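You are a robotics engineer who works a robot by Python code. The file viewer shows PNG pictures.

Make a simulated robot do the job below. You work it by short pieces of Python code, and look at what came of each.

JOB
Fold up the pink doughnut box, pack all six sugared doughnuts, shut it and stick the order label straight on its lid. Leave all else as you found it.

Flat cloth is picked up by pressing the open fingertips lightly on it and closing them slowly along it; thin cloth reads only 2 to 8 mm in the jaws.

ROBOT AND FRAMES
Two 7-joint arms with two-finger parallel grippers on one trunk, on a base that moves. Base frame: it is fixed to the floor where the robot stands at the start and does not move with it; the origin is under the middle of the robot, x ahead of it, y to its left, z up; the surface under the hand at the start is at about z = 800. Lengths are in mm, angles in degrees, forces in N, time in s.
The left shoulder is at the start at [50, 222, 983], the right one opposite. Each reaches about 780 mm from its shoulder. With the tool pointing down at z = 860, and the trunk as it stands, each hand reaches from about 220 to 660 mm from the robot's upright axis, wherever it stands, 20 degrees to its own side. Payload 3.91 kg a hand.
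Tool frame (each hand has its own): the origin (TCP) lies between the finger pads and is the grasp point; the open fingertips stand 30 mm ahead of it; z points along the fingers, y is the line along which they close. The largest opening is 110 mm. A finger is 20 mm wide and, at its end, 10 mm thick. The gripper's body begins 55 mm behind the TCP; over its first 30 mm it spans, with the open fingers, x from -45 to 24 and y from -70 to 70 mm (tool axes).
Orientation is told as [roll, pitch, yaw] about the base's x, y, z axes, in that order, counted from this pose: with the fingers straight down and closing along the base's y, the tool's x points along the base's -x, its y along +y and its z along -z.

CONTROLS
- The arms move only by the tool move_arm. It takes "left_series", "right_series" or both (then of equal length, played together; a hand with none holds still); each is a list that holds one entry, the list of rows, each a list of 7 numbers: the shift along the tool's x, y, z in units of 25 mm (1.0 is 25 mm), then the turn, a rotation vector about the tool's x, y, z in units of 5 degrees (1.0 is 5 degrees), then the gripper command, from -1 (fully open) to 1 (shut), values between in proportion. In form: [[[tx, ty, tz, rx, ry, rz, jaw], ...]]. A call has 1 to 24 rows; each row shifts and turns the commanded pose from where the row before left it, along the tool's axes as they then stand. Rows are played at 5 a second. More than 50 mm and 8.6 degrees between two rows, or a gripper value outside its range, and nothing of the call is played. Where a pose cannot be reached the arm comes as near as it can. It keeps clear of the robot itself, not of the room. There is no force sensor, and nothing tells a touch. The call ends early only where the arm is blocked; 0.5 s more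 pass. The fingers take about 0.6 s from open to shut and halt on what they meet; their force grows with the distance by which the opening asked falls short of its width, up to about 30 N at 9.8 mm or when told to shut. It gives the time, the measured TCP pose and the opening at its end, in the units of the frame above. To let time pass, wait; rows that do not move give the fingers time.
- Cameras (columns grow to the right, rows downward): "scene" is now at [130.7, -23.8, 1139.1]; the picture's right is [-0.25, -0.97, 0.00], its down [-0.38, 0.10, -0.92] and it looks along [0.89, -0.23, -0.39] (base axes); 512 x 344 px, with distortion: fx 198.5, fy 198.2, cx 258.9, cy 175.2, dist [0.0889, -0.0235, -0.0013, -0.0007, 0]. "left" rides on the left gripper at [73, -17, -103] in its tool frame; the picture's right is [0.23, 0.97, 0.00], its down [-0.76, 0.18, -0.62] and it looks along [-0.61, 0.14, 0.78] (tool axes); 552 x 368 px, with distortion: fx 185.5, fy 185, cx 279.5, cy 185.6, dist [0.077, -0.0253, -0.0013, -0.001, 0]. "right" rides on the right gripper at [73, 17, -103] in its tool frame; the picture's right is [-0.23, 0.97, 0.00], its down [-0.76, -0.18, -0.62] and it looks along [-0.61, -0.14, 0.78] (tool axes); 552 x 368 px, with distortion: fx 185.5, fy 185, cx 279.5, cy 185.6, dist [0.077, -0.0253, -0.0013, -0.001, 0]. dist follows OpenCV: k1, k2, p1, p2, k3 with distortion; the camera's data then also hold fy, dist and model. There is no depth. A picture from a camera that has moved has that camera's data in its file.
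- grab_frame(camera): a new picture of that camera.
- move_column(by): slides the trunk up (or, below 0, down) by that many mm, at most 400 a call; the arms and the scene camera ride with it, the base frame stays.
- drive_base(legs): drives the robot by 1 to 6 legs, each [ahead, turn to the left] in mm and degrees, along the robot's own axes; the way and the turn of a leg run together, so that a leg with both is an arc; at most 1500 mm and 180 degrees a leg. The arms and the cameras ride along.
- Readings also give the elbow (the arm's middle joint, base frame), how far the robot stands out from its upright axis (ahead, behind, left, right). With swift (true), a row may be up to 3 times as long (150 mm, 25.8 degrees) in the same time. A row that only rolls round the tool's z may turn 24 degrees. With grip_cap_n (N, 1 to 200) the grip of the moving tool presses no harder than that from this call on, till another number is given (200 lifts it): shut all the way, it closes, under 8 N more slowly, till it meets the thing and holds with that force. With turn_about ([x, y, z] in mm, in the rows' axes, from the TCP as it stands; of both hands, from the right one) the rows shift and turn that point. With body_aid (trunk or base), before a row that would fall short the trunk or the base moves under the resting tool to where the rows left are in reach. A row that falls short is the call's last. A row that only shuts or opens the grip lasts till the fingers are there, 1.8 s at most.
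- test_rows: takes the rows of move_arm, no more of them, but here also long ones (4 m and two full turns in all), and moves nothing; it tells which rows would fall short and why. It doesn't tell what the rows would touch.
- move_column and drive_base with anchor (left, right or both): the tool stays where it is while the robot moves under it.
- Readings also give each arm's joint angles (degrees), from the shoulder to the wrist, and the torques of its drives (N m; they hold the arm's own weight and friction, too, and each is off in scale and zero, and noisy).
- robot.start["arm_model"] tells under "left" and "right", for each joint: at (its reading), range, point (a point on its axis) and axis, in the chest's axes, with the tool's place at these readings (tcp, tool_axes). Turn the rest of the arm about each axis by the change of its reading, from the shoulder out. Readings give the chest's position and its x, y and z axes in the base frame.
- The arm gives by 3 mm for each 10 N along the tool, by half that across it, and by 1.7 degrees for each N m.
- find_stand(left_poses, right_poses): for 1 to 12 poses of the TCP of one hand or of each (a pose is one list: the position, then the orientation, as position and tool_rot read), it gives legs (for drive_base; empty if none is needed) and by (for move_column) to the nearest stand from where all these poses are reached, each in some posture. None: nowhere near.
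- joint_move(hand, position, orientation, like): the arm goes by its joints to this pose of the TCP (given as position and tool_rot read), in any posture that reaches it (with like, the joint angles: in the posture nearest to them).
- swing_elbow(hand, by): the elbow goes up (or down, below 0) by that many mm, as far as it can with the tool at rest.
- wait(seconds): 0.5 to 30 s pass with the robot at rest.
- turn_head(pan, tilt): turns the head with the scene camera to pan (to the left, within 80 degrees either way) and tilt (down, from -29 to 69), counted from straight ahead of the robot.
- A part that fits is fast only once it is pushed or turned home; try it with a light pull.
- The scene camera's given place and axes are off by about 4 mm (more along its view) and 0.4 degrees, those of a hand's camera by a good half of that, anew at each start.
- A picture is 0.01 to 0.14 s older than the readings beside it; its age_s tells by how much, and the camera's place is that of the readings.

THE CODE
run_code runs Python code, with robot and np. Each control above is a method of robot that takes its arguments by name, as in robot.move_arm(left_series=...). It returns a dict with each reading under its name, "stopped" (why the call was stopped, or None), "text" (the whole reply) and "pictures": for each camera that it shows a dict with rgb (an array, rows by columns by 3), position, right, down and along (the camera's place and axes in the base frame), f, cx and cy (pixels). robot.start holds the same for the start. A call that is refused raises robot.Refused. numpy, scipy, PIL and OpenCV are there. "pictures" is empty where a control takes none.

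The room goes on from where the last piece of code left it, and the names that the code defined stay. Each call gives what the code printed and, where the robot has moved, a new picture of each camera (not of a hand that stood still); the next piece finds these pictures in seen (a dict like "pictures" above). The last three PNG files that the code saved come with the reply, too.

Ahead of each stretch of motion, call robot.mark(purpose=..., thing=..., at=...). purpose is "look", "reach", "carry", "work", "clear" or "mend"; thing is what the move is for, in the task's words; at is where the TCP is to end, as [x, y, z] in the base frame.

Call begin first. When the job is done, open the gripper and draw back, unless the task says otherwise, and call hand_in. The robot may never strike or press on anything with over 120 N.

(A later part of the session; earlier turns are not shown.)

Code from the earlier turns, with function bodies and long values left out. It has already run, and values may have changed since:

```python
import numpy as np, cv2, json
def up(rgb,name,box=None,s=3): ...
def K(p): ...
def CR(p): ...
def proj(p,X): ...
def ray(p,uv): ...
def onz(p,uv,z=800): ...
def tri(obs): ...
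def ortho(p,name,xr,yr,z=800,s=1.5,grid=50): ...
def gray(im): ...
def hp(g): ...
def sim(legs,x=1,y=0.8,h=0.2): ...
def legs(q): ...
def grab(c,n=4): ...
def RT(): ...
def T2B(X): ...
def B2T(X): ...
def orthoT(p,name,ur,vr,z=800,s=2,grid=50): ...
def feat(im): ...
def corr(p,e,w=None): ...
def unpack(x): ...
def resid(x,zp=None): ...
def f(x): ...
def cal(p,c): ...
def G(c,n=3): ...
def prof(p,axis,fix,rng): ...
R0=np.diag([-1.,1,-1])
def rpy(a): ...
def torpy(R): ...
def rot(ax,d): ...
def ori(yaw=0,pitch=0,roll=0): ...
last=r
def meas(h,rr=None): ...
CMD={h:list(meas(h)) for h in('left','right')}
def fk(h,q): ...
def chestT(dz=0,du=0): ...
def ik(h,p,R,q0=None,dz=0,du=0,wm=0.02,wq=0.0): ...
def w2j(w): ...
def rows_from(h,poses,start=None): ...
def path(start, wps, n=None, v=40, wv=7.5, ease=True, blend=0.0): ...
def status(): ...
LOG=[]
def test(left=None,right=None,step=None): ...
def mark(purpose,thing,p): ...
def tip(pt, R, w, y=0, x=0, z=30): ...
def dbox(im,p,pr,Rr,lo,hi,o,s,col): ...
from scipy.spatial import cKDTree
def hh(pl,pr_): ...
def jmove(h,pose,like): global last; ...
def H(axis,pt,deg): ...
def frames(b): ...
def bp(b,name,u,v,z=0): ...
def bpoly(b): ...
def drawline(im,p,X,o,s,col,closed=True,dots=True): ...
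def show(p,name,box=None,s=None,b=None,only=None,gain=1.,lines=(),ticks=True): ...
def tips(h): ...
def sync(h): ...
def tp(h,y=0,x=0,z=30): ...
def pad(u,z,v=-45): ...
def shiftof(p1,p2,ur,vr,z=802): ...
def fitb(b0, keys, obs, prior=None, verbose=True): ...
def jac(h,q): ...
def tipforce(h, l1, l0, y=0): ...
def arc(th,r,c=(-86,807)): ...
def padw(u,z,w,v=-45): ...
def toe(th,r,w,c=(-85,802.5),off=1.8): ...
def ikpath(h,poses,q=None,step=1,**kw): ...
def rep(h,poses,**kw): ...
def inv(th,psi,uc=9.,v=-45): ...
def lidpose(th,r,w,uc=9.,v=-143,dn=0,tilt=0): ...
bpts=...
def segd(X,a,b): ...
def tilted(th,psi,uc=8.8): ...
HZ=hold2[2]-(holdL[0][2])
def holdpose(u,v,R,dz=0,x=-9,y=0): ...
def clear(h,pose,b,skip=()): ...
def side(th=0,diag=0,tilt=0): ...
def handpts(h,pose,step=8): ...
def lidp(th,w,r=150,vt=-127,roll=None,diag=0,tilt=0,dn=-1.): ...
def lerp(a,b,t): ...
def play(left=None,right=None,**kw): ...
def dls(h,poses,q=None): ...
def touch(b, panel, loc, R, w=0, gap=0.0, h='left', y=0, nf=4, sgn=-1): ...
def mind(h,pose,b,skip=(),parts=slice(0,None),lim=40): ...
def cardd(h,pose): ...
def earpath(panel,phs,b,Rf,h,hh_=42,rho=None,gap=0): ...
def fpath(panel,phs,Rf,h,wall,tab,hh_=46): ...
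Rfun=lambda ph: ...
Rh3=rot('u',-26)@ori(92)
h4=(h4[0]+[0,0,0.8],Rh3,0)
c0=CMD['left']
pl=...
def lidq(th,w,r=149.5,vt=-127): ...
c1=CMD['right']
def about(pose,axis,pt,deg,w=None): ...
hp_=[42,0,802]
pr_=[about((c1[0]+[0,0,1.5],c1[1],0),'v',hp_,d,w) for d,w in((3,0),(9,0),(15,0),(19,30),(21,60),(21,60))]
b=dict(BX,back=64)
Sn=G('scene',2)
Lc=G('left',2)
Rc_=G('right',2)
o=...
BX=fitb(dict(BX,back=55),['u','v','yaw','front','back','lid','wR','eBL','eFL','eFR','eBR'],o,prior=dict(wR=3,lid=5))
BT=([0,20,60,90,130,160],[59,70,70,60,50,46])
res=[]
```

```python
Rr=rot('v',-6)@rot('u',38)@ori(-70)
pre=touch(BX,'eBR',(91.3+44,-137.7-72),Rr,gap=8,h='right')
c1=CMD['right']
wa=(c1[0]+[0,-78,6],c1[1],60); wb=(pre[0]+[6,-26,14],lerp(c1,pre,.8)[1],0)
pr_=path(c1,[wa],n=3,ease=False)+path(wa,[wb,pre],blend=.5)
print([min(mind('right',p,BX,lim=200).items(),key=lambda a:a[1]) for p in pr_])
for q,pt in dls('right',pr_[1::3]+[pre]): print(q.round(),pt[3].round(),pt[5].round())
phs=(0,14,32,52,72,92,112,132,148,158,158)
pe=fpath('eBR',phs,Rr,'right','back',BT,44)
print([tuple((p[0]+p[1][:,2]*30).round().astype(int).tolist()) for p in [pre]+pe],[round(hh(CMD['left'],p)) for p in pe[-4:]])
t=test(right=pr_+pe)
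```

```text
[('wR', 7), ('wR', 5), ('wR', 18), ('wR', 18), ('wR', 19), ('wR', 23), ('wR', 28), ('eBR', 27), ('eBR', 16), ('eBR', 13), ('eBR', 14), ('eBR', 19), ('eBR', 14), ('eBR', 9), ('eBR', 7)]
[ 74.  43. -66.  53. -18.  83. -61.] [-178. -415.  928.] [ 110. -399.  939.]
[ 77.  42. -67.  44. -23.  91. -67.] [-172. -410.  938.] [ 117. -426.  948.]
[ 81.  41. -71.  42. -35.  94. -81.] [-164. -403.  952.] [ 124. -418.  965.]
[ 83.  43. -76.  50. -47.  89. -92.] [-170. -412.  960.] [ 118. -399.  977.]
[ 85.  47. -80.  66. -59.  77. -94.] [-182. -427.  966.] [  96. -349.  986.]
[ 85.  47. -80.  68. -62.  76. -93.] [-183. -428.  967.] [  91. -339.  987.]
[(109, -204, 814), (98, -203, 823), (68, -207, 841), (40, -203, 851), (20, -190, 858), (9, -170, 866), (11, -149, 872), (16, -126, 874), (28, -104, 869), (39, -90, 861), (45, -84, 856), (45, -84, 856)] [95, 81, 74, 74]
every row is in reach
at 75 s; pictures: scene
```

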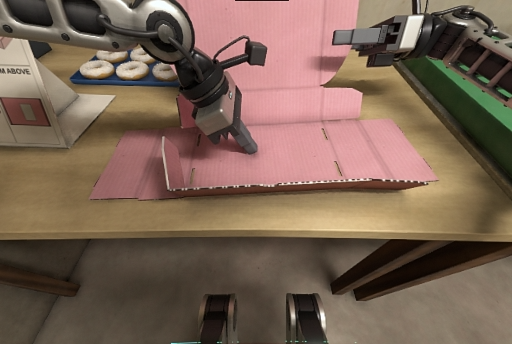

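```python
mark("reach","right rear ear",pre[0]); play(right=pr_,quiet=True)
mark("work","right rear ear, fold it in",pe[-1][0]); play(right=pe)
b=dict(BX,eBR=158,back=46); Sn=G('scene',1); Rc_=G('right',1); show(Sn,'a.png',(60,0,460,230),b=b); show(Rc_,'b.png',b=b,gain=1.2)
```

```text
left p [-55.1  26.9 834.2] rpy [ 0.6 26.4 92.3] w 0.0 | meas-cmd [ 2.5 -0.2  4.7] [-0.4 -0.4  0.2] q [ 112   33 -112  110  -65   50  -22] elb [-168.  368. 1076.]
right p [  41.3 -103.1  882.4] rpy [ 21.6  32.9 -61.6] w 0.0 | meas-cmd [-1.4 -0.5  2.8] [ 0.3 -0.  -0.1] q [ 89  46 -80  94 -68  67 -66] elb [-174. -421.  984.]
t 80.3 chest [-456.   -7.  985.] stopped None
at 80 s; pictures: scene, right, a.png, b.png
```

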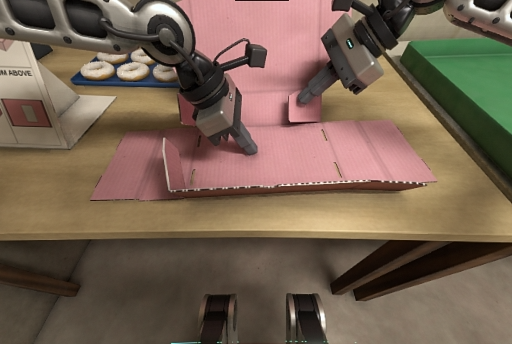

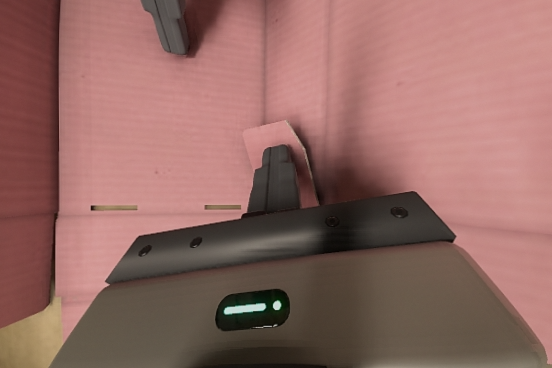

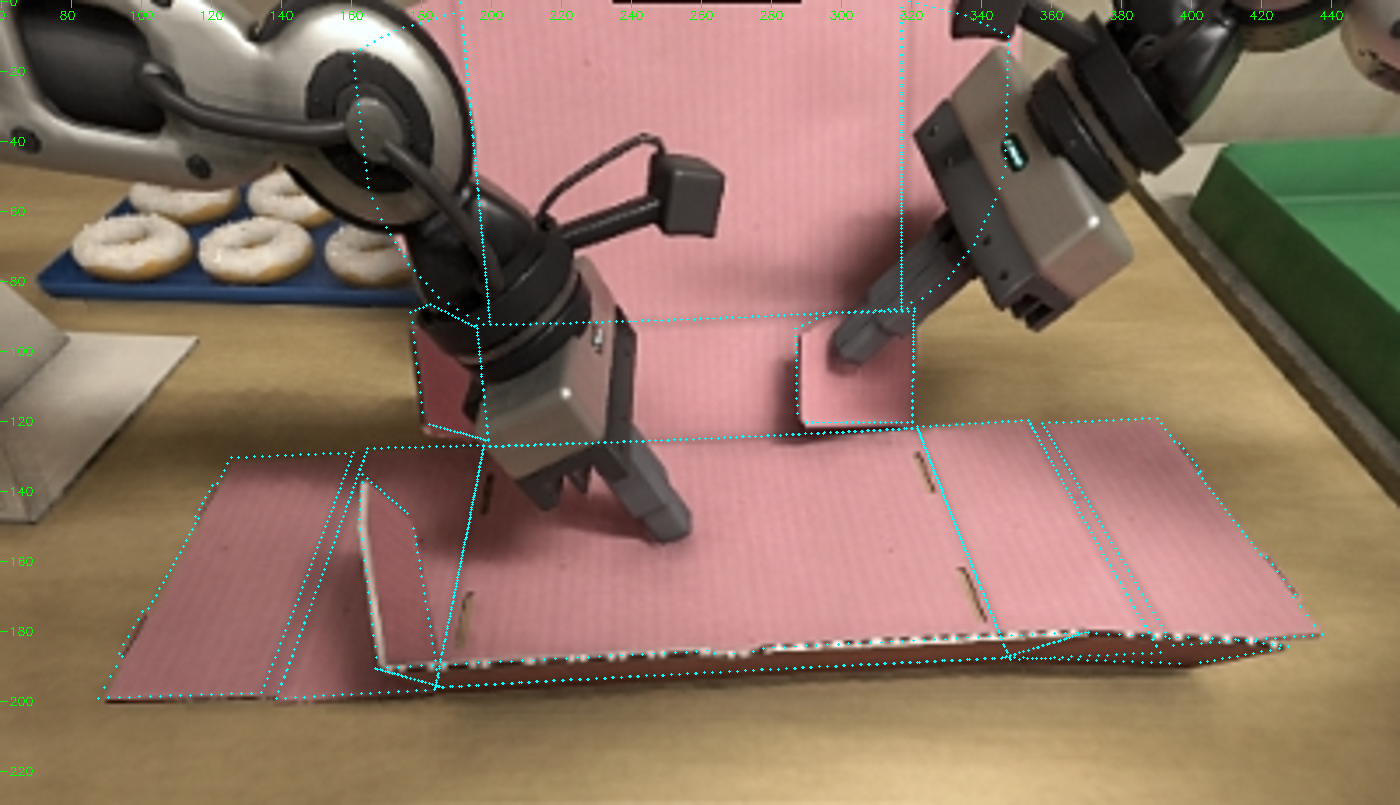

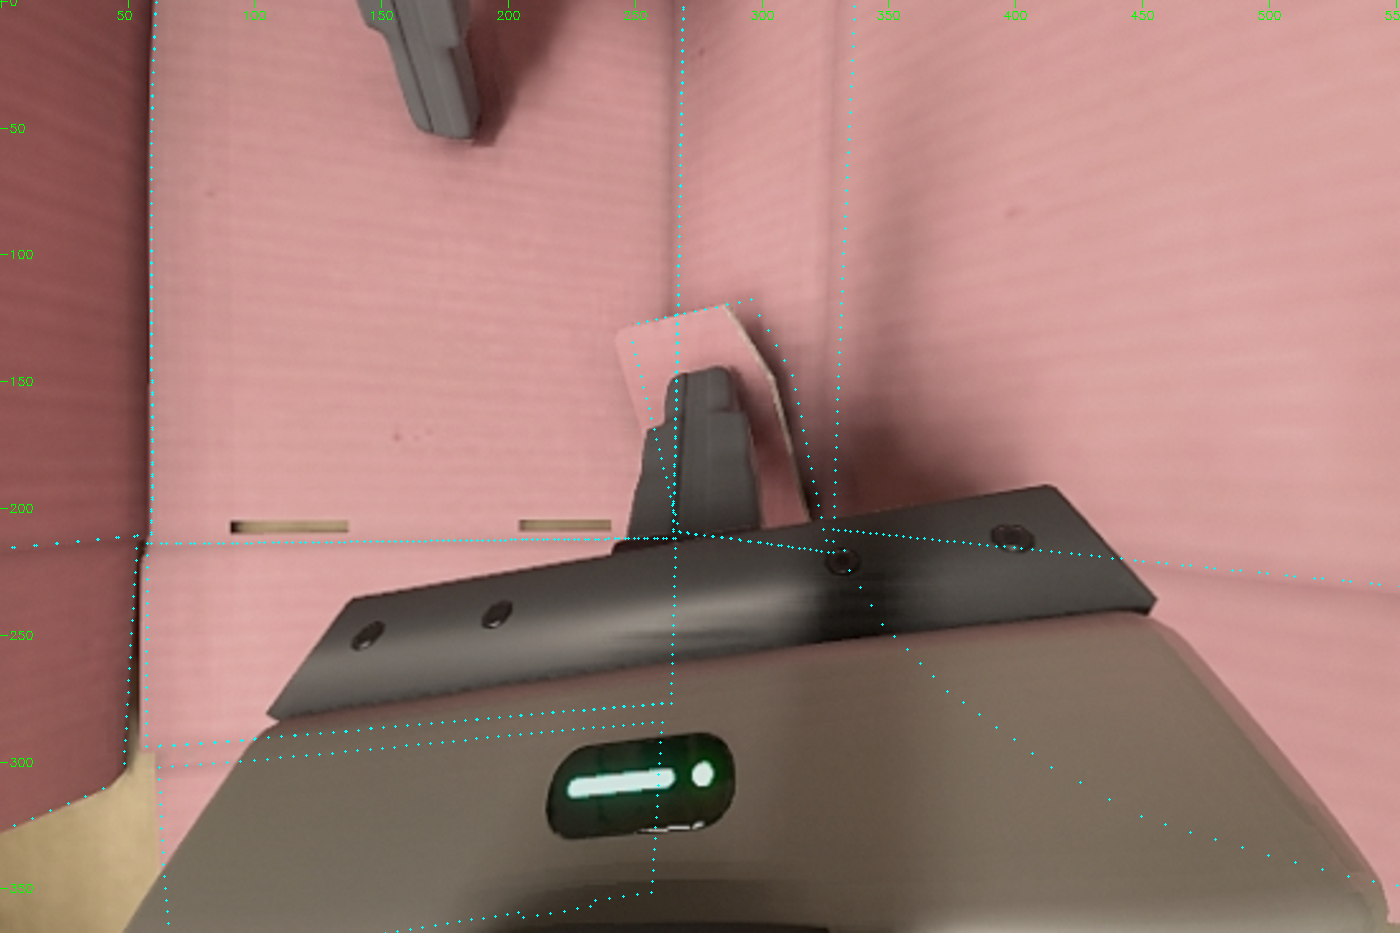

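```python
BX.update(u=-60,eBR=80,back=55)
Rg=rot('v',0)@rot('u',24)@ori(-65); Rg2=rot('v',-6)@rot('u',22)@ori(-65)
pre=touch(BX,'eFR',(-91.3-48,-137.7-70),Rg,gap=10,h='right')
bk=fpath('eBR',(140,118,96),Rr,'right','back',([90,160],[56,48]),44)
pr_=bk[:2]+path(bk[1],[(bk[2][0]+[-2,-8,2],Rr,0),tip([-60,-205,872],lerp(bk[2],pre,.5)[1],0),tip([-160,-250,880],Rg,0),(pre[0]+[-6,-22,16],Rg,0),pre],blend=.5)
print([min(mind('right',p,BX,lim=200,skip=['eBR']).items(),key=lambda a:a[1]) for p in pr_])
FT=([0,20,60,90,130,160],[68,82,79,71,61,58])
Rfun=lambda ph: lerp((np.zeros(3),Rg,0),(np.zeros(3),Rg2,0),np.clip((ph-20)/90,0,1))[1]
phs=(0,14,32,52,72,92,112,132,148,160,160)
pe=fpath('eFR',phs,Rfun,'right','front',FT)
hs=[round(hh(CMD['left'],p)) for p in pe[-5:]]; print(hs,[tuple((p[0]+p[1][:,2]*30).round().astype(int).tolist()) for p in [pre]+pe])
t=test(right=pr_+pe)
if 'every row' in t['text'] and min(hs)>15:
    mark("reach","right front ear",pre[0]); play(right=pr_,quiet=True)
    mark("work","right front ear, fold it in",pe[-1][0]); play(right=pe)
    b=dict(BX,eFR=158,front=58); Sn=G('scene',1); Rc_=G('right',1); show(Sn,'a.png',(60,0,460,230),b=b); show(Rc_,'b.png',b=b,gain=1.2)
```

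```text
[('back', 30), ('back', 46), ('back', 49), ('oR', 65), ('oR', 64), ('oR', 63), ('tR', 65), ('eFR', 40), ('eFR', 27), ('eFR', 11), ('eFR', 15), ('eFR', 6)]
[98, 85, 79, 80, 80] [(-191, -222, 829), (-172, -222, 838), (-143, -220, 848), (-120, -213, 852), (-105, -200, 855), (-97, -181, 861), (-97, -159, 867), (-106, -135, 870), (-119, -117, 869), (-130, -105, 865), (-141, -97, 859), (-141, -97, 859)]
every row is in reach
left p [-54.9  26.7 834.2] rpy [ 0.5 26.4 92.3] w 0.0 | meas-cmd [ 2.8 -0.4  4.7] [-0.4 -0.4  0.3] q [ 112   33 -112  110  -65   51  -22] elb [-170.  370. 1071.]
right p [-145.5 -108.6  887.7] rpy [ 15.8  17.  -61.6] w 0.0 | meas-cmd [-1.3  0.   0.8] [ 0.2 -0.5 -0.2] q [100  56 -80 136 -77  75 -33] elb [-218. -460. 1014.]
t 86.2 chest [-456.   -5.  983.] stopped None
at 86 s; pictures: scene, right, a.png, b.png
```

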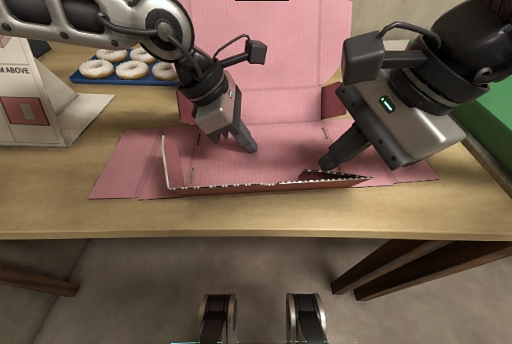

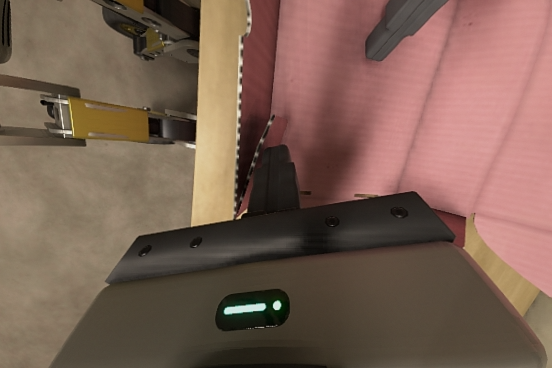

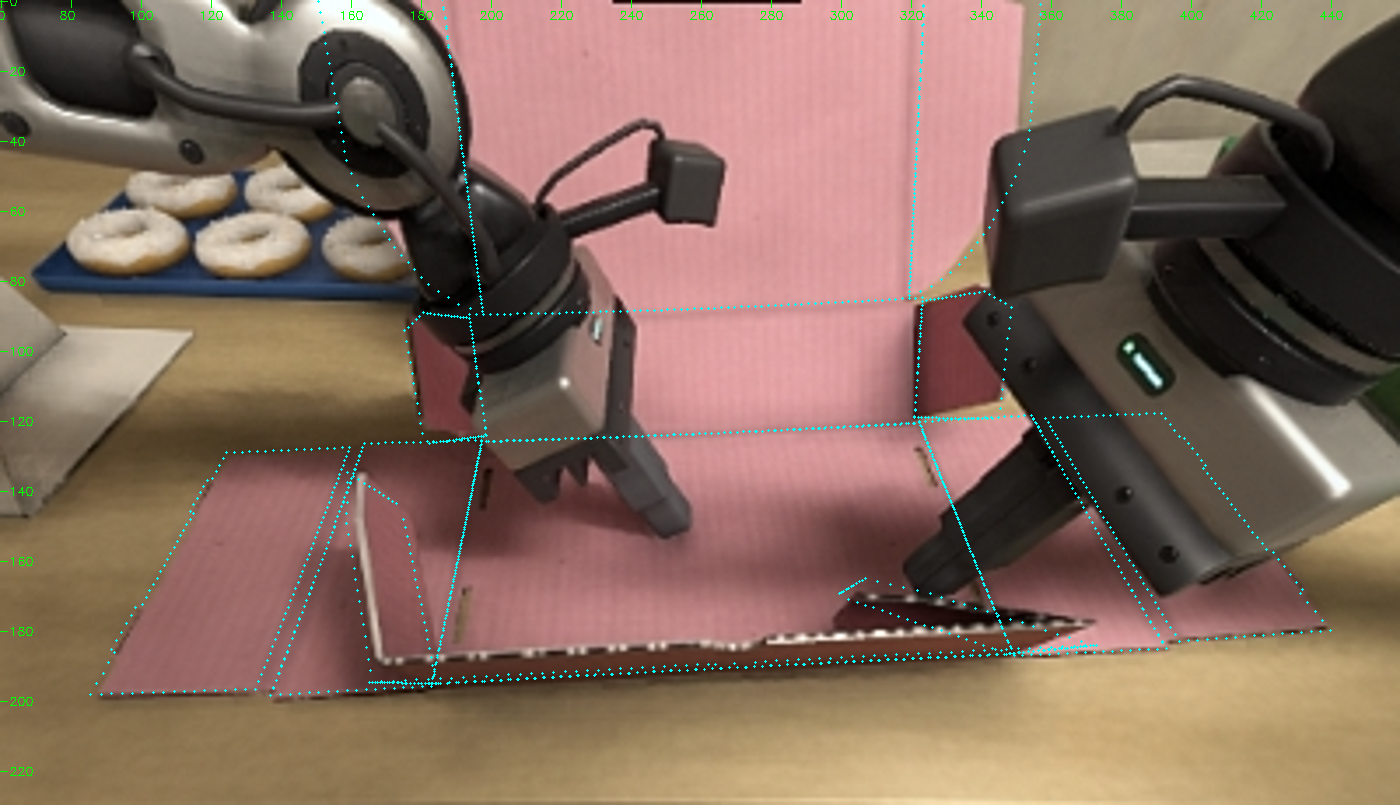

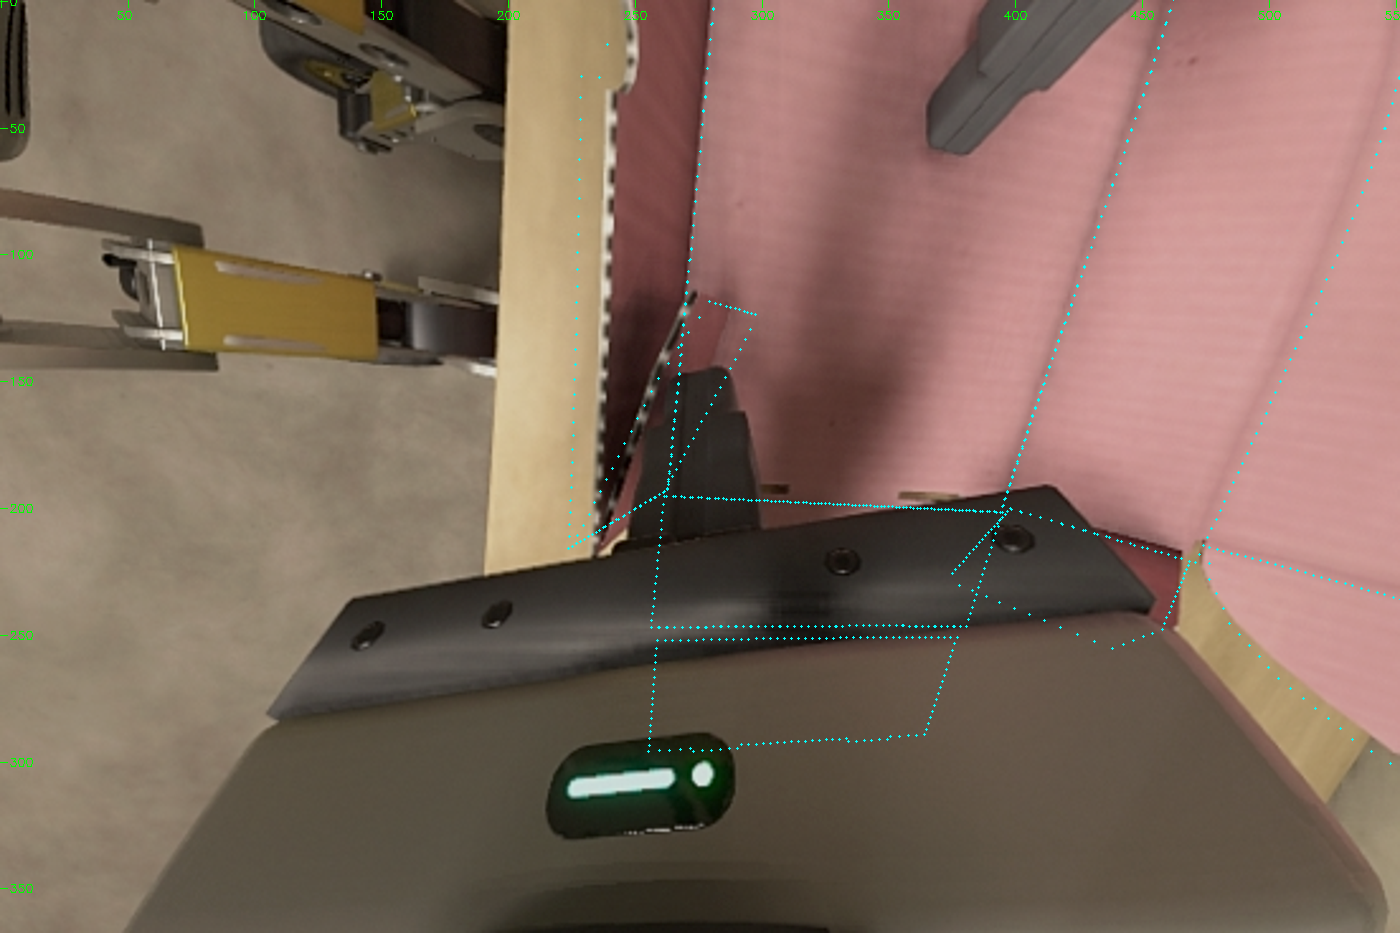

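```python
BX.update(eFR=84,front=68,back=53,lid=-3)
def SP(sg,s,z,ub=0.):
    # point given by its distance s outward from the side crease (sg=+1 left, -1 right) and height over the table
    return rot('z',BX['yaw'])@np.array([ub,sg*(141+s),0])+[BX['u'],BX['v'],800+z]
def SR(sg,lean): return rot('z',BX['yaw'])@rot('u',-sg*lean)@R0     # lean>0: hand leans outward
def opad(sg,s,z,lean,w,ub=0.): return tip(SP(sg,s,z,ub),SR(sg,lean),w,y=sg*w/2)
hov=opad(-1,157,12,1.5,100)
bk=fpath('eFR',(142,120,100),Rg2,'right','front',([90,160],[70,62]),46)
up1=(bk[2][0]+[4,-22,22],lerp(bk[2],hov,.25)[1],0)
pr_=bk[:2]+path(bk[1],[(bk[2][0]+[0,-4,4],Rg2,0),up1,(hov[0]+[-5,4,70],lerp(bk[2],hov,.8)[1],75),hov],blend=.5)
print([min(mind('right',p,BX,lim=200,skip=['iR']).items(),key=lambda a:a[1]) for p in pr_[2:]])
t=test(right=pr_)
if 'every row' in t['text']:
    mark("reach","edge of the right side wall",hov[0]); play(right=pr_,left=[(h4[0]+[0,0,-1.0],Rh3,0)])
    Sn=G('scene',2); Rc_=G('right',2); Lc=G('left',1); show(Sn,'a.png',(60,0,512,230),b=BX,lines=tips('right')); show(Rc_,'b.png',b=BX,gain=1.2,lines=tips('right'))
```

```text
[('eFR', 2), ('eFR', 2), ('eFR', 3), ('eFR', 7), ('eFR', 14), ('eFR', 23), ('eFR', 33), ('eFR', 42), ('eFR', 50), ('eBR', 43), ('oR', 27), ('oR', 12)]
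every row is in reach
left p [-55.   26.7 834.1] rpy [ 0.4 26.5 92.3] w 0.0 | meas-cmd [ 2.7 -0.4  5.6] [-0.5 -0.5  0.3] q [ 112   33 -112  110  -65   50  -22] elb [-170.  370. 1071.]
right p [ -44.5 -258.3  843.6] rpy [ 1.9 -0.1  3.8] w 99.6 | meas-cmd [-1.8 -2.5  0.3] [ 0.4 -0.1 -0.2] q [  93   61  -84  111  -84   96 -132] elb [-234. -478.  993.]
t 89.5 chest [-456.   -5.  982.] stopped None
at 89 s; pictures: scene, right, a.png, b.png
```

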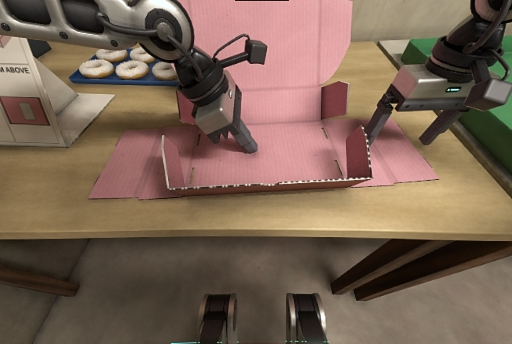

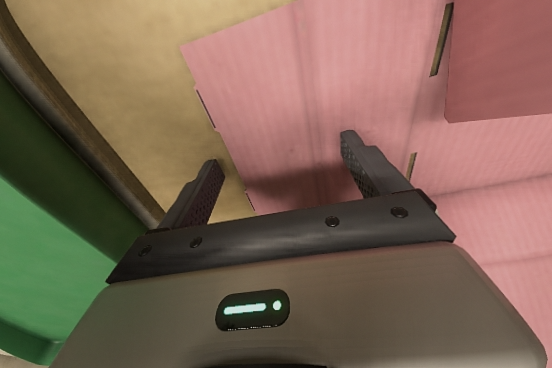

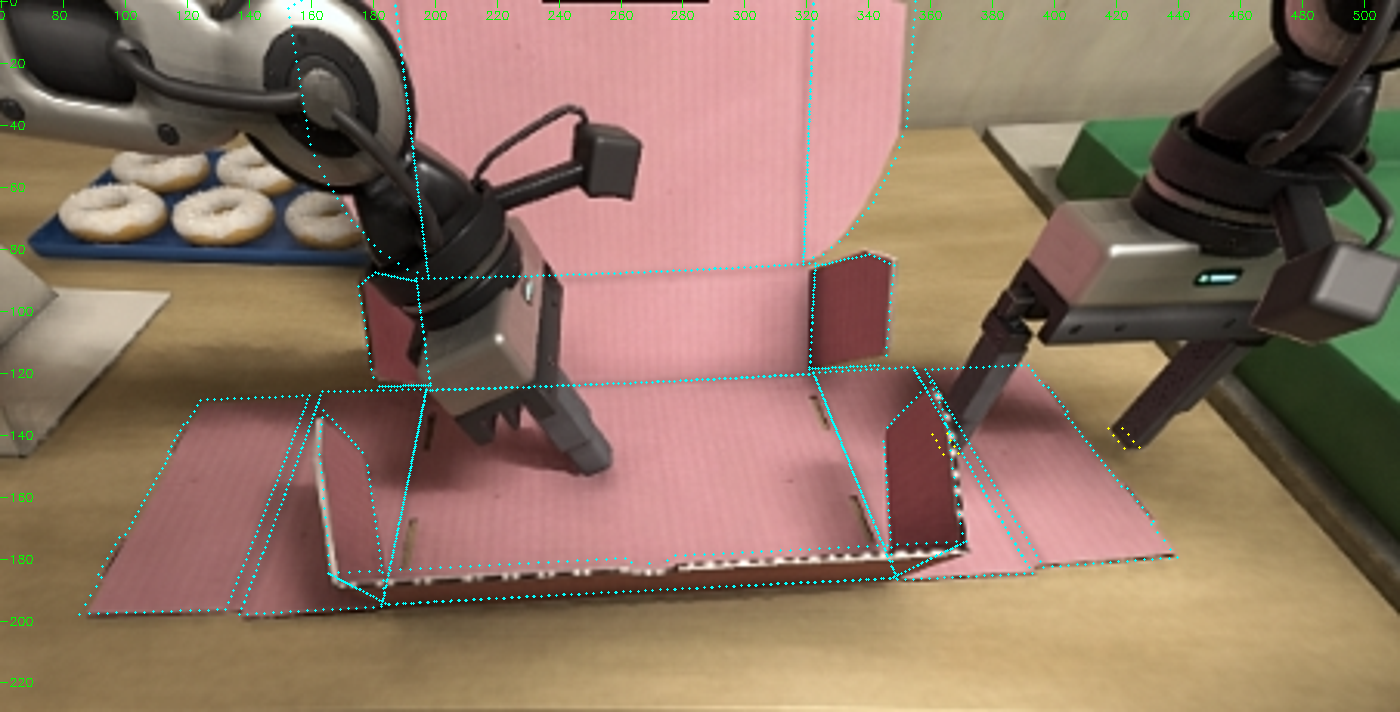

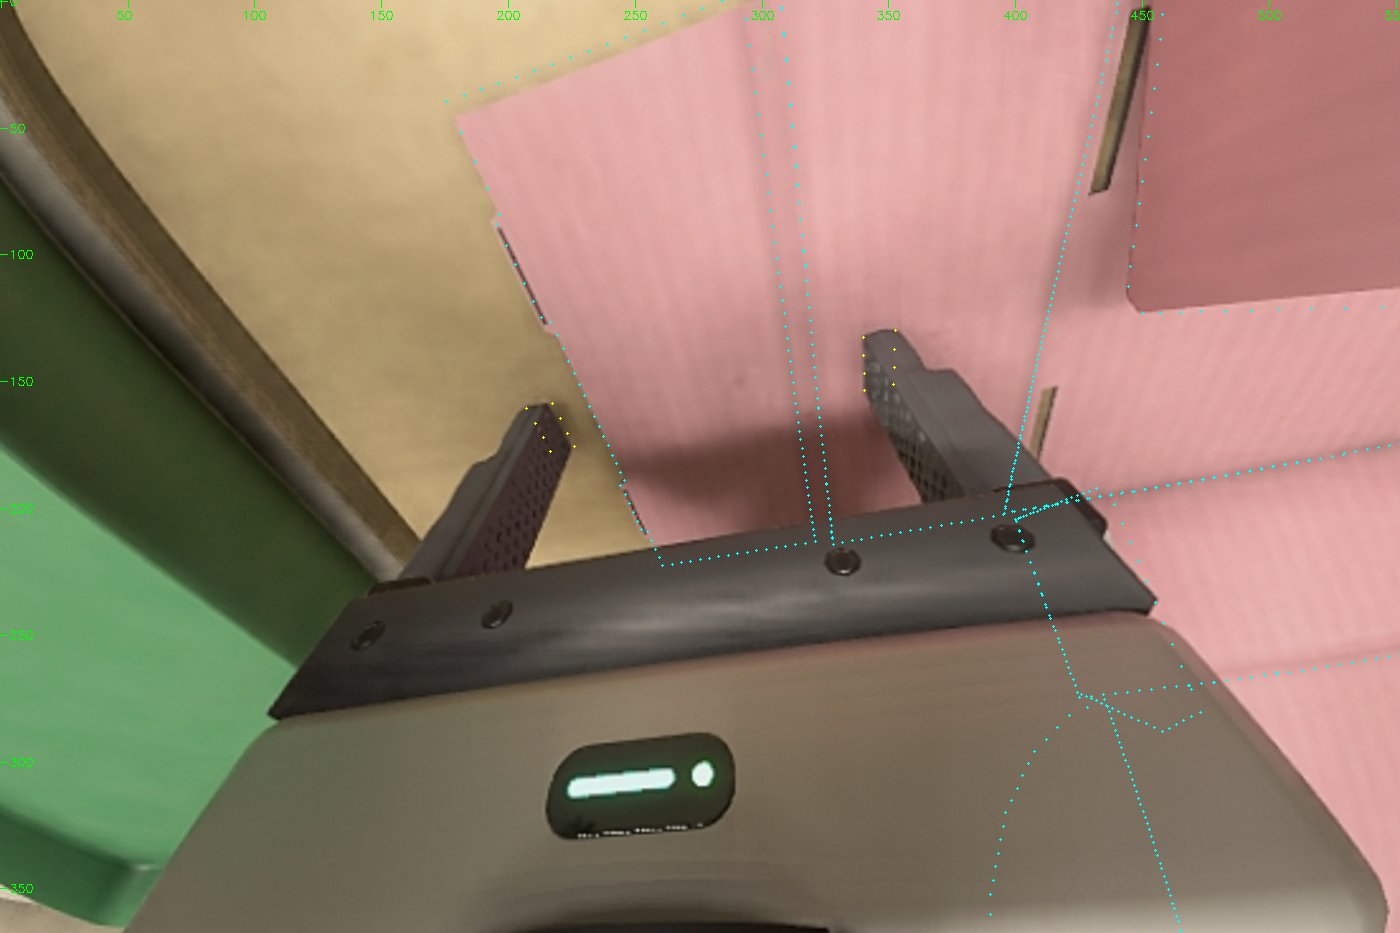

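```python
def sco(X,sg): 
    q=(np.atleast_2d(X)-[BX['u'],BX['v'],800])@rot('z',BX['yaw']); return np.c_[q[:,0],sg*q[:,1]-141,q[:,2]]
BX.update(front=65)
toe_=sco(B2T(onz(Rc_,[(214.7,159),(224.3,177)],812.5)),-1); edge=sco(B2T(onz(Rc_,[(179.6,46),(219,131.5),(244,187)],802)),-1); print(toe_.round(1),edge.round(1))
off=157-(toe_[:,1].mean()-edge[:,1].mean()+151.3); print('offset',off)
off=float(np.clip(off,-3,0))
def arc2(psi,r,w=100,lean=1.5,sg=-1): return opad(sg,76+r*np.cos(np.radians(psi))+off,0.5+r*np.sin(np.radians(psi)),lean,w)
pr_=[opad(-1,155+off,4,1.5,100),opad(-1,154+off,-2,1.5,100),opad(-1,150.5+off,-2.5,1.5,100),opad(-1,147+off,-2.3,1.5,100),opad(-1,145.3+off,-1.5,1.5,100),opad(-1,145+off,1.5,1.5,100),arc2(11,68.8),arc2(23,68.3),arc2(35,68),arc2(47,67.5),arc2(58,66.5),arc2(68,64.5)]
mark("work","right side wall, fold it up",pr_[-1][0]); play(right=pr_)
b=dict(BX,tR=33,iR=33); Sn=G('scene',1); Rc_=G('right',1); show(Sn,'a.png',(200,0,512,230),b=b,lines=tips('right')); show(Rc_,'b.png',b=b,gain=1.2,lines=tips('right'))
print(last['right_joint torques'],LOG[-2]['right_joint torques'])
```

```text
[[-11.4 160.9  12.5]
 [  7.5 160.9  12.5]] [[-83.3 151.    2. ]
 [-28.8 151.4   2. ]
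 [ 30.4 152.1   2. ]]
offset -3.6541814573138254
left p [-55.9  28.5 834.1] rpy [ 0.5 26.  92.4] w 0.0 | meas-cmd [1.8 1.4 5.6] [ 0.  -0.4  0.4] q [ 112   33 -112  110  -65   51  -22] elb [-169.  368. 1075.]
right p [ -47.9 -198.8  897.3] rpy [-0.2 -0.3  3.6] w 101.2 | meas-cmd [-1.  -2.7  5.7] [-1.7 -0.4 -0.4] q [  99   50  -80  109  -79  104 -121] elb [-190. -437. 1017.]
t 92.3 chest [-456.   -4.  981.] stopped None
[4.9, -3.21, 1.64, -0.3, 0.99, -2.61, 0.1] [8.53, 0.63, 4.49, -0.91, 0.03, -0.02, 0.02]
at 92 s; pictures: scene, right, a.png, b.png
```

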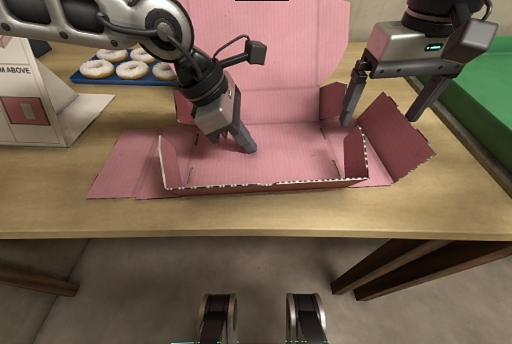

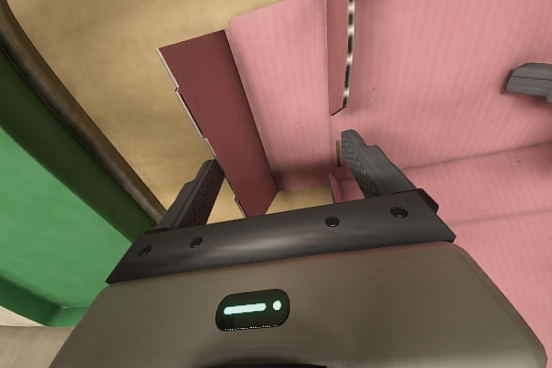

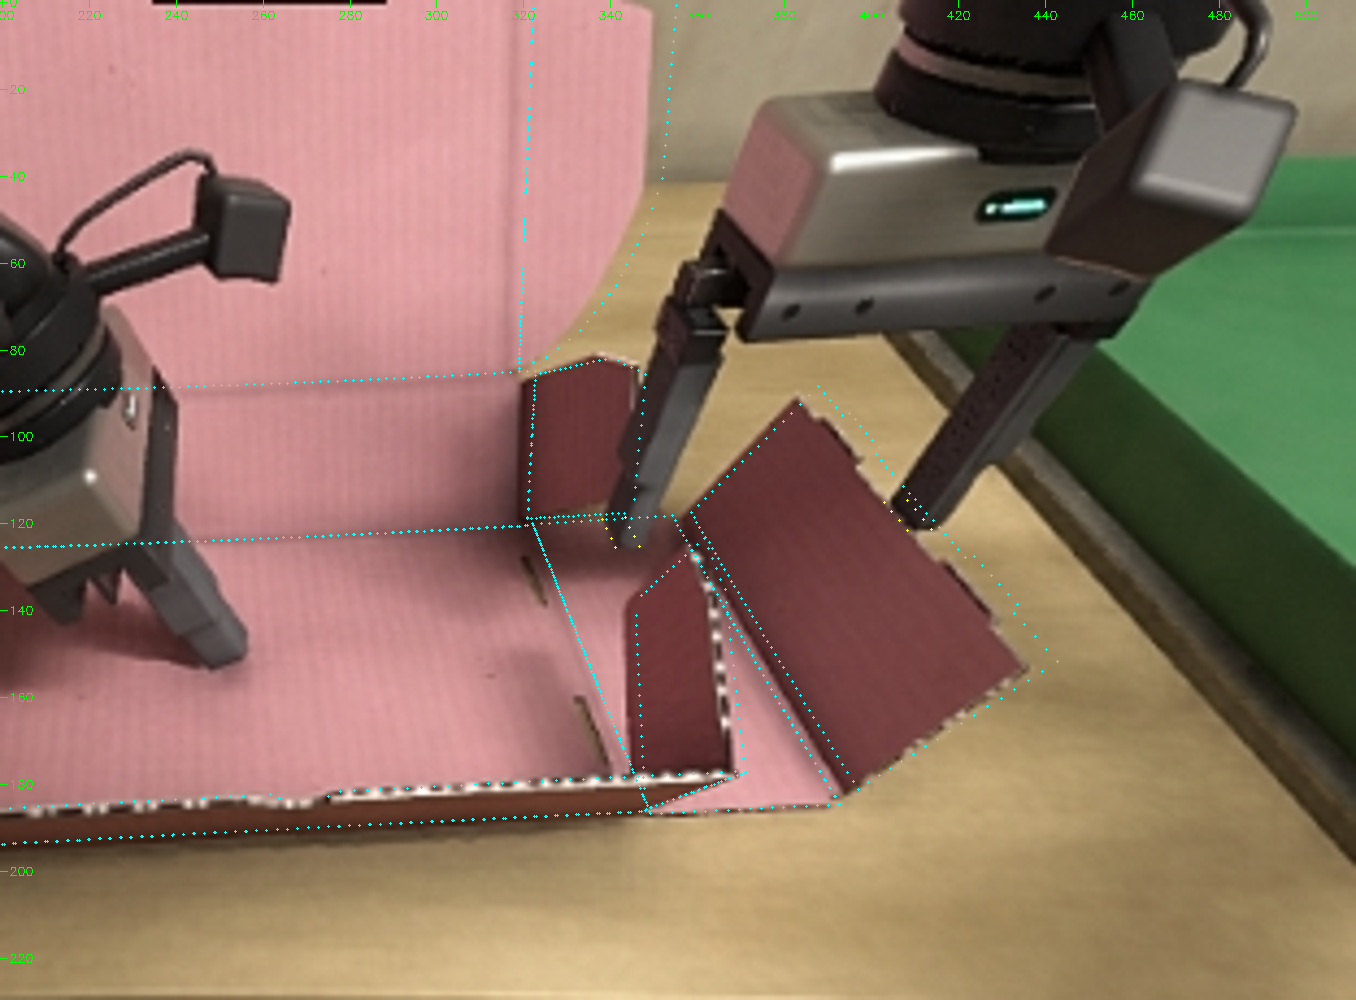

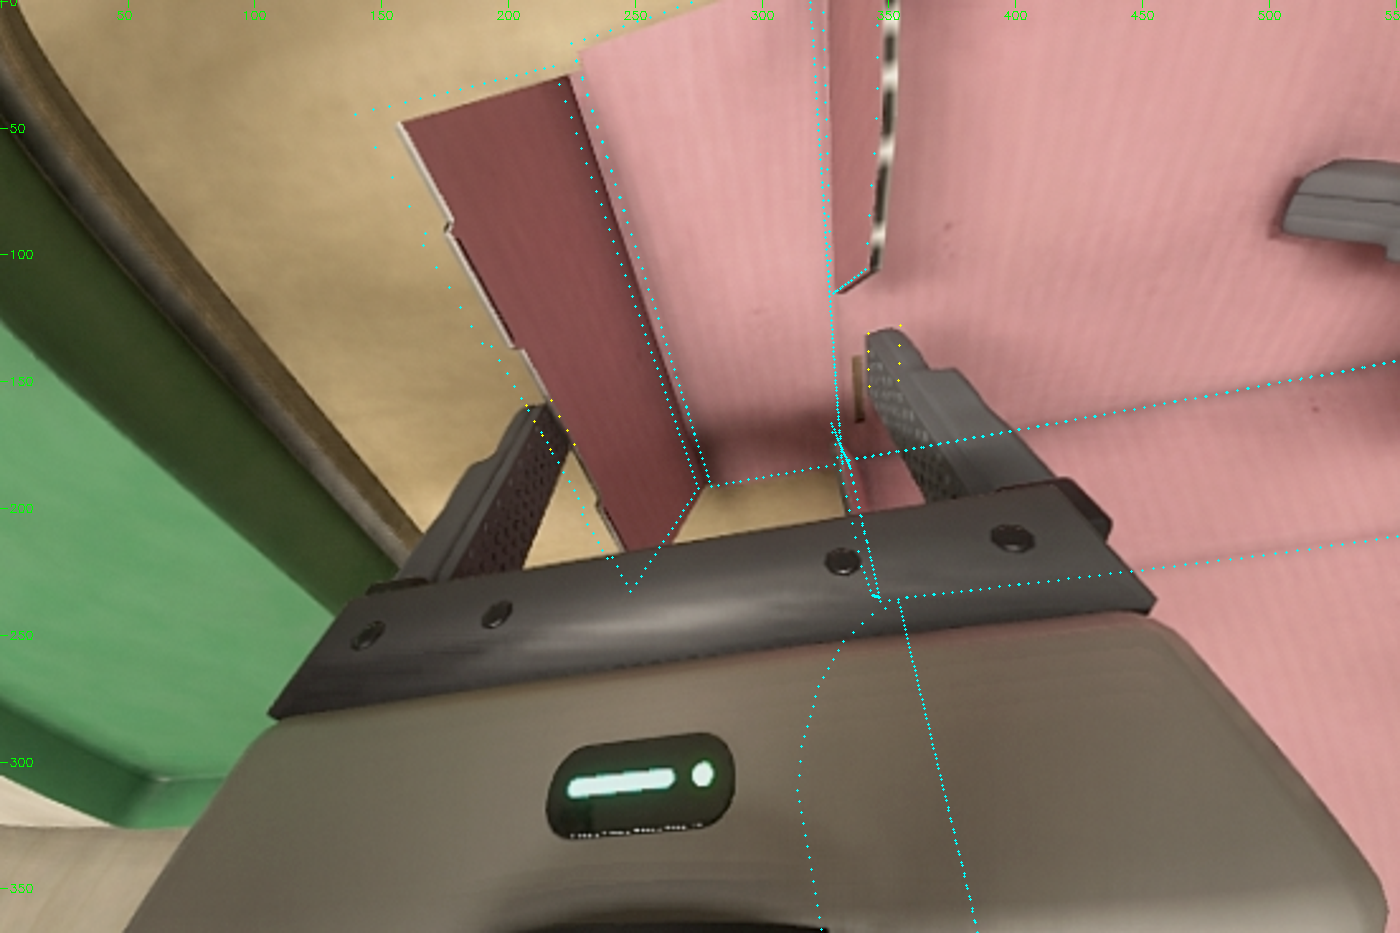

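```python
def arc3(psi,r,c=74.5,w=100,lean=1.5,sg=-1): return opad(sg,c+r*np.cos(np.radians(psi)),1+r*np.sin(np.radians(psi)),lean,w)
pr_=[arc3(78,66),arc3(90,67),arc3(101,67.3),arc3(109,67.5),arc3(109,67.5),arc3(98,67.5),arc3(82,68),arc3(66,68.5),arc3(54,69.5,75.5),arc3(48,72,76.5),arc3(46,79,77),arc3(42,88,77,85,6)]
mark("work","right side wall, crease its inner half",pr_[4][0]); play(right=pr_)
b=dict(BX,tR=5,iR=46); Sn=G('scene',1); Rc_=G('right',2); show(Sn,'a.png',(200,0,512,230),b=b,lines=tips('right')); show(Rc_,'b.png',b=b,gain=1.2,lines=tips('right'))
```

```text
left p [-56.3  27.9 833.7] rpy [ 0.6 26.1 92.4] w 0.0 | meas-cmd [1.4 0.9 5.2] [-0.1 -0.3  0.3] q [ 112   33 -112  110  -65   50  -22] elb [-169.  368. 1075.]
right p [ -43.9 -251.2  891.8] rpy [ 6.  -0.4  3.9] w 84.7 | meas-cmd [-0.9  0.1 -2.4] [ 0.  -0.4 -0.1] q [  95   60  -78  109  -78  100 -132] elb [-232. -475. 1000.]
t 95.3 chest [-455.   -6.  986.] stopped None
at 95 s; pictures: scene, right, a.png, b.png
```

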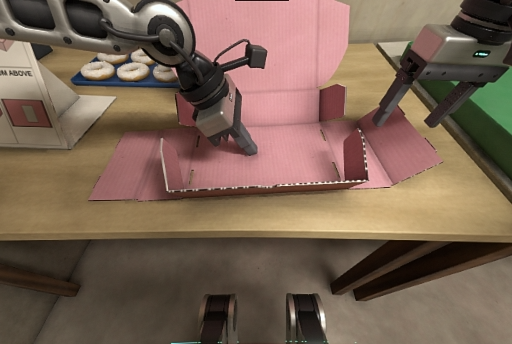

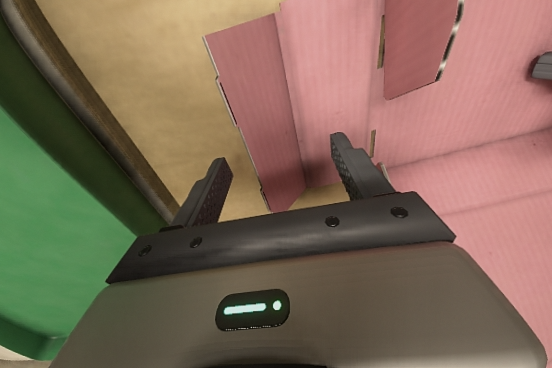

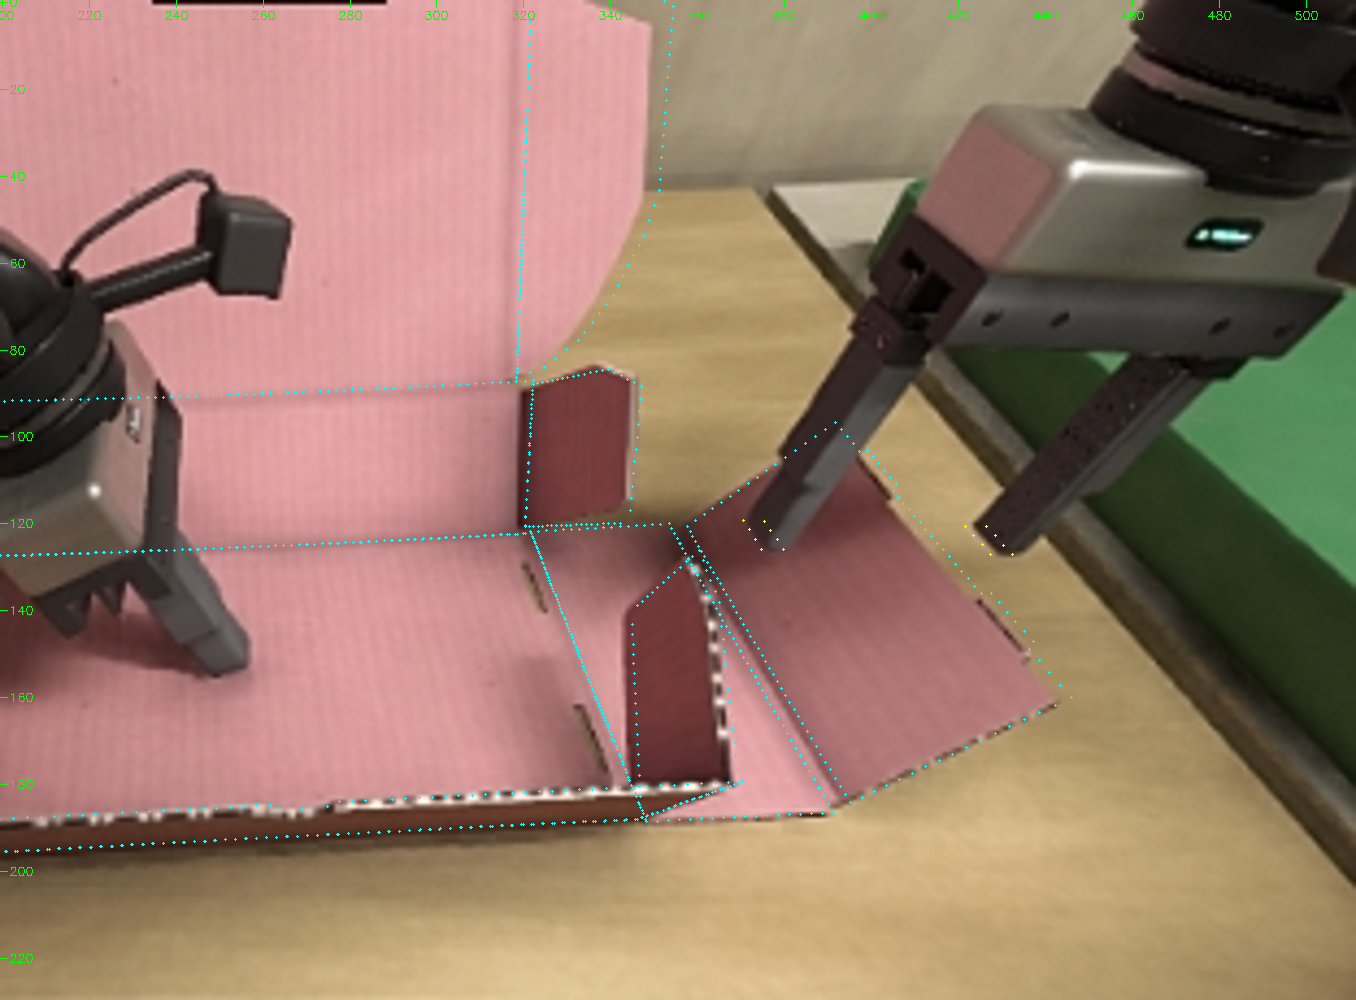

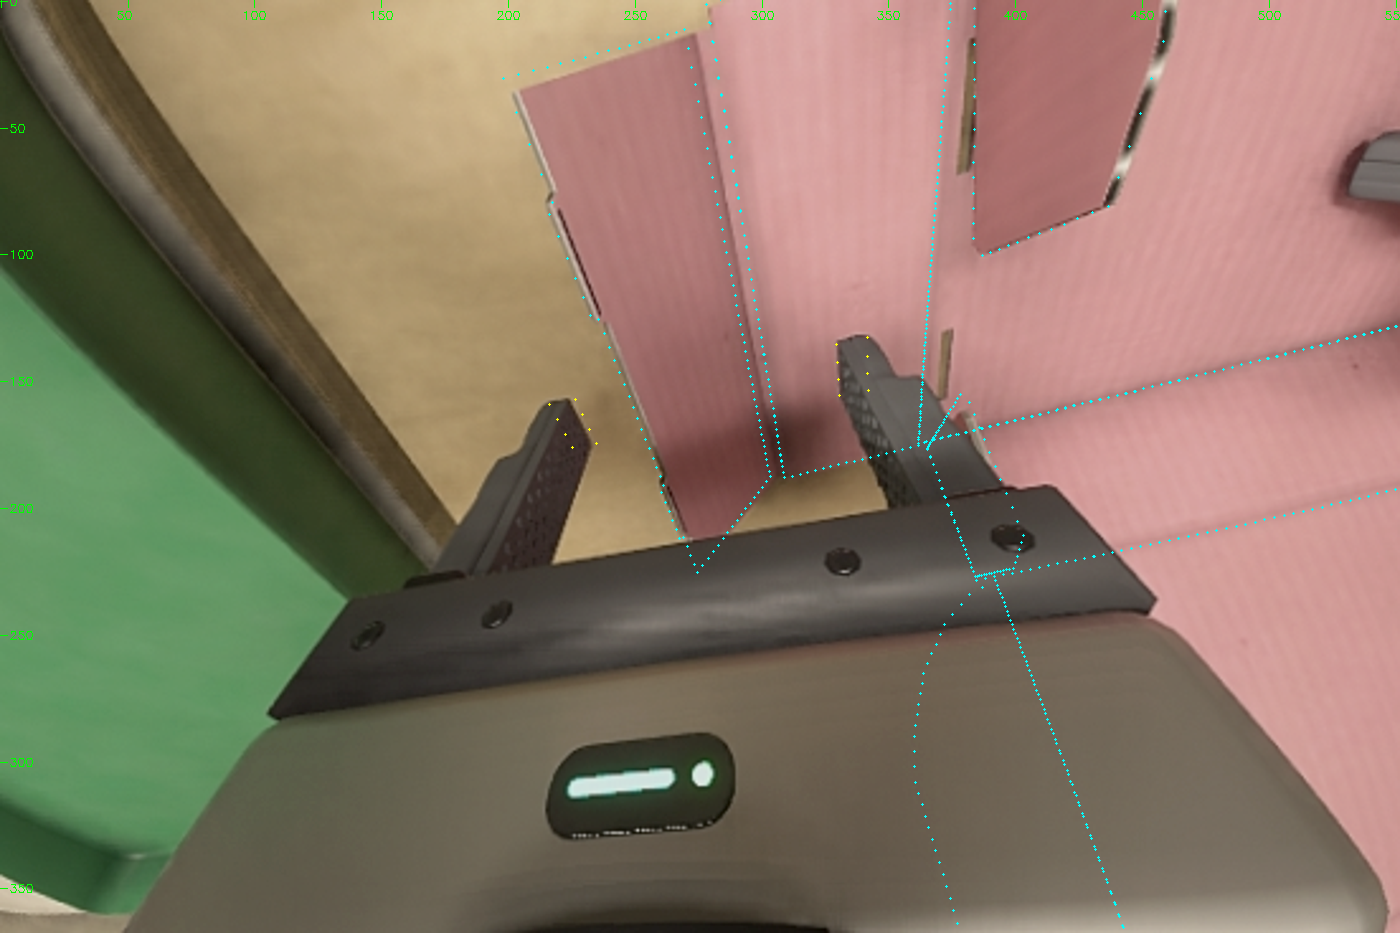

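```python
o=[(Rc_,'iR',(-86.5,-292.3),(203,36)),(Rc_,'iR',(-88.7,-221),(273.5,13)),(Rc_,'iR',(-33,-292.3),(237.5,127)),(Rc_,'base',(-30,-135),(379,68.5)),(Rc_,'base',(30,-135),(373,130)),(Rc_,'base',(66.5,-135),(371,157)),(Rc_,'eFR',(-148,-225.2),(437,81))]
bb=fitb(dict(BX,tR=15,iR=37,z=802),['u','v','yaw','tR','iR','front','eFR'],o,prior=dict(yaw=.5,tR=15,front=3))
BX.update(u=-59,v=bb['v'],tR=bb['tR'],iR=bb['iR'],z=801.8)
def pinch(sg,B,S1,S2,r,w,dl=0,ub=0.):
    n='L' if sg>0 else 'R'; F=frames(dict(BX,**{'o'+n:B,'t'+n:S1,'i'+n:S2}))['i'+n]
    pt=(F@np.array([ub,sg*(221+r),0,1.]))[:3]; return tip(pt,SR(sg,90-(B+S1+S2)+dl),w)
S1,S2=BX['tR'],BX['iR']
c0=CMD['right']
pr_=path(c0,[pinch(-1,0,S1,S2,60,56,-16),pinch(-1,0,S1,S2,42,36,-3),pinch(-1,0,S1,S2,28,22)],blend=.4)+[pinch(-1,0,S1,S2,28,0)]*2
print([mind('right',p,BX,lim=12) for p in pr_[:-2]],[round(min(a[:,2].min() for a in handpts('right',p))) for p in pr_])
lf=[pinch(-1,B,S1,S2-ds,27.3,0) for B,ds in((3,0),(10,0),(19,1),(28,2),(37,4),(46,6),(55,8),(63,10),(69,12),(69,12),(62,10),(52,6),(42,3),(34,1),(31,0))]
print([round(hh(CMD['left'],p)) for p in lf[6:10]],mind('right',lf[8],dict(BX,oR=69,iR=S2-12)))
for q,pt in dls('right',lf[2:9:2]): print(q.round(),pt[3].round())
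t=test(right=pr_+lf)
```

```text
{'u': -60.4, 'v': -4.0, 'yaw': 4.5, 'tR': 8.8, 'iR': 39.8, 'front': 64.5, 'eFR': 82.0} res [-1.1 -0.5  0.3  0.5  0.8 -0.   0.1  0.2  0.2  0.  -0.2  0.3  0.   0. ]
[{}, {}, {}, {}, {}, {}, {'iR': 11}] [854, 846, 837, 830, 822, 815, 810, 817, 817]
[96, 75, 61, 61] {'eFR': 29, 'eBR': 38, 'oR': 34, 'tR': 27, 'iR': 1}
[  88.   66.  -74.  106.  -68.   89. -140.] [-259. -489.  987.]
[  96.   55.  -76.  108.  -75.  100. -128.] [-215. -458. 1010.]
[ 102.   43.  -80.  107.  -79.  110. -118.] [-175. -413. 1037.]
[ 105.   33.  -84.  104.  -80.  115. -112.] [-150. -371. 1055.]
every row is in reach
at 95 s; pictures: scene
```

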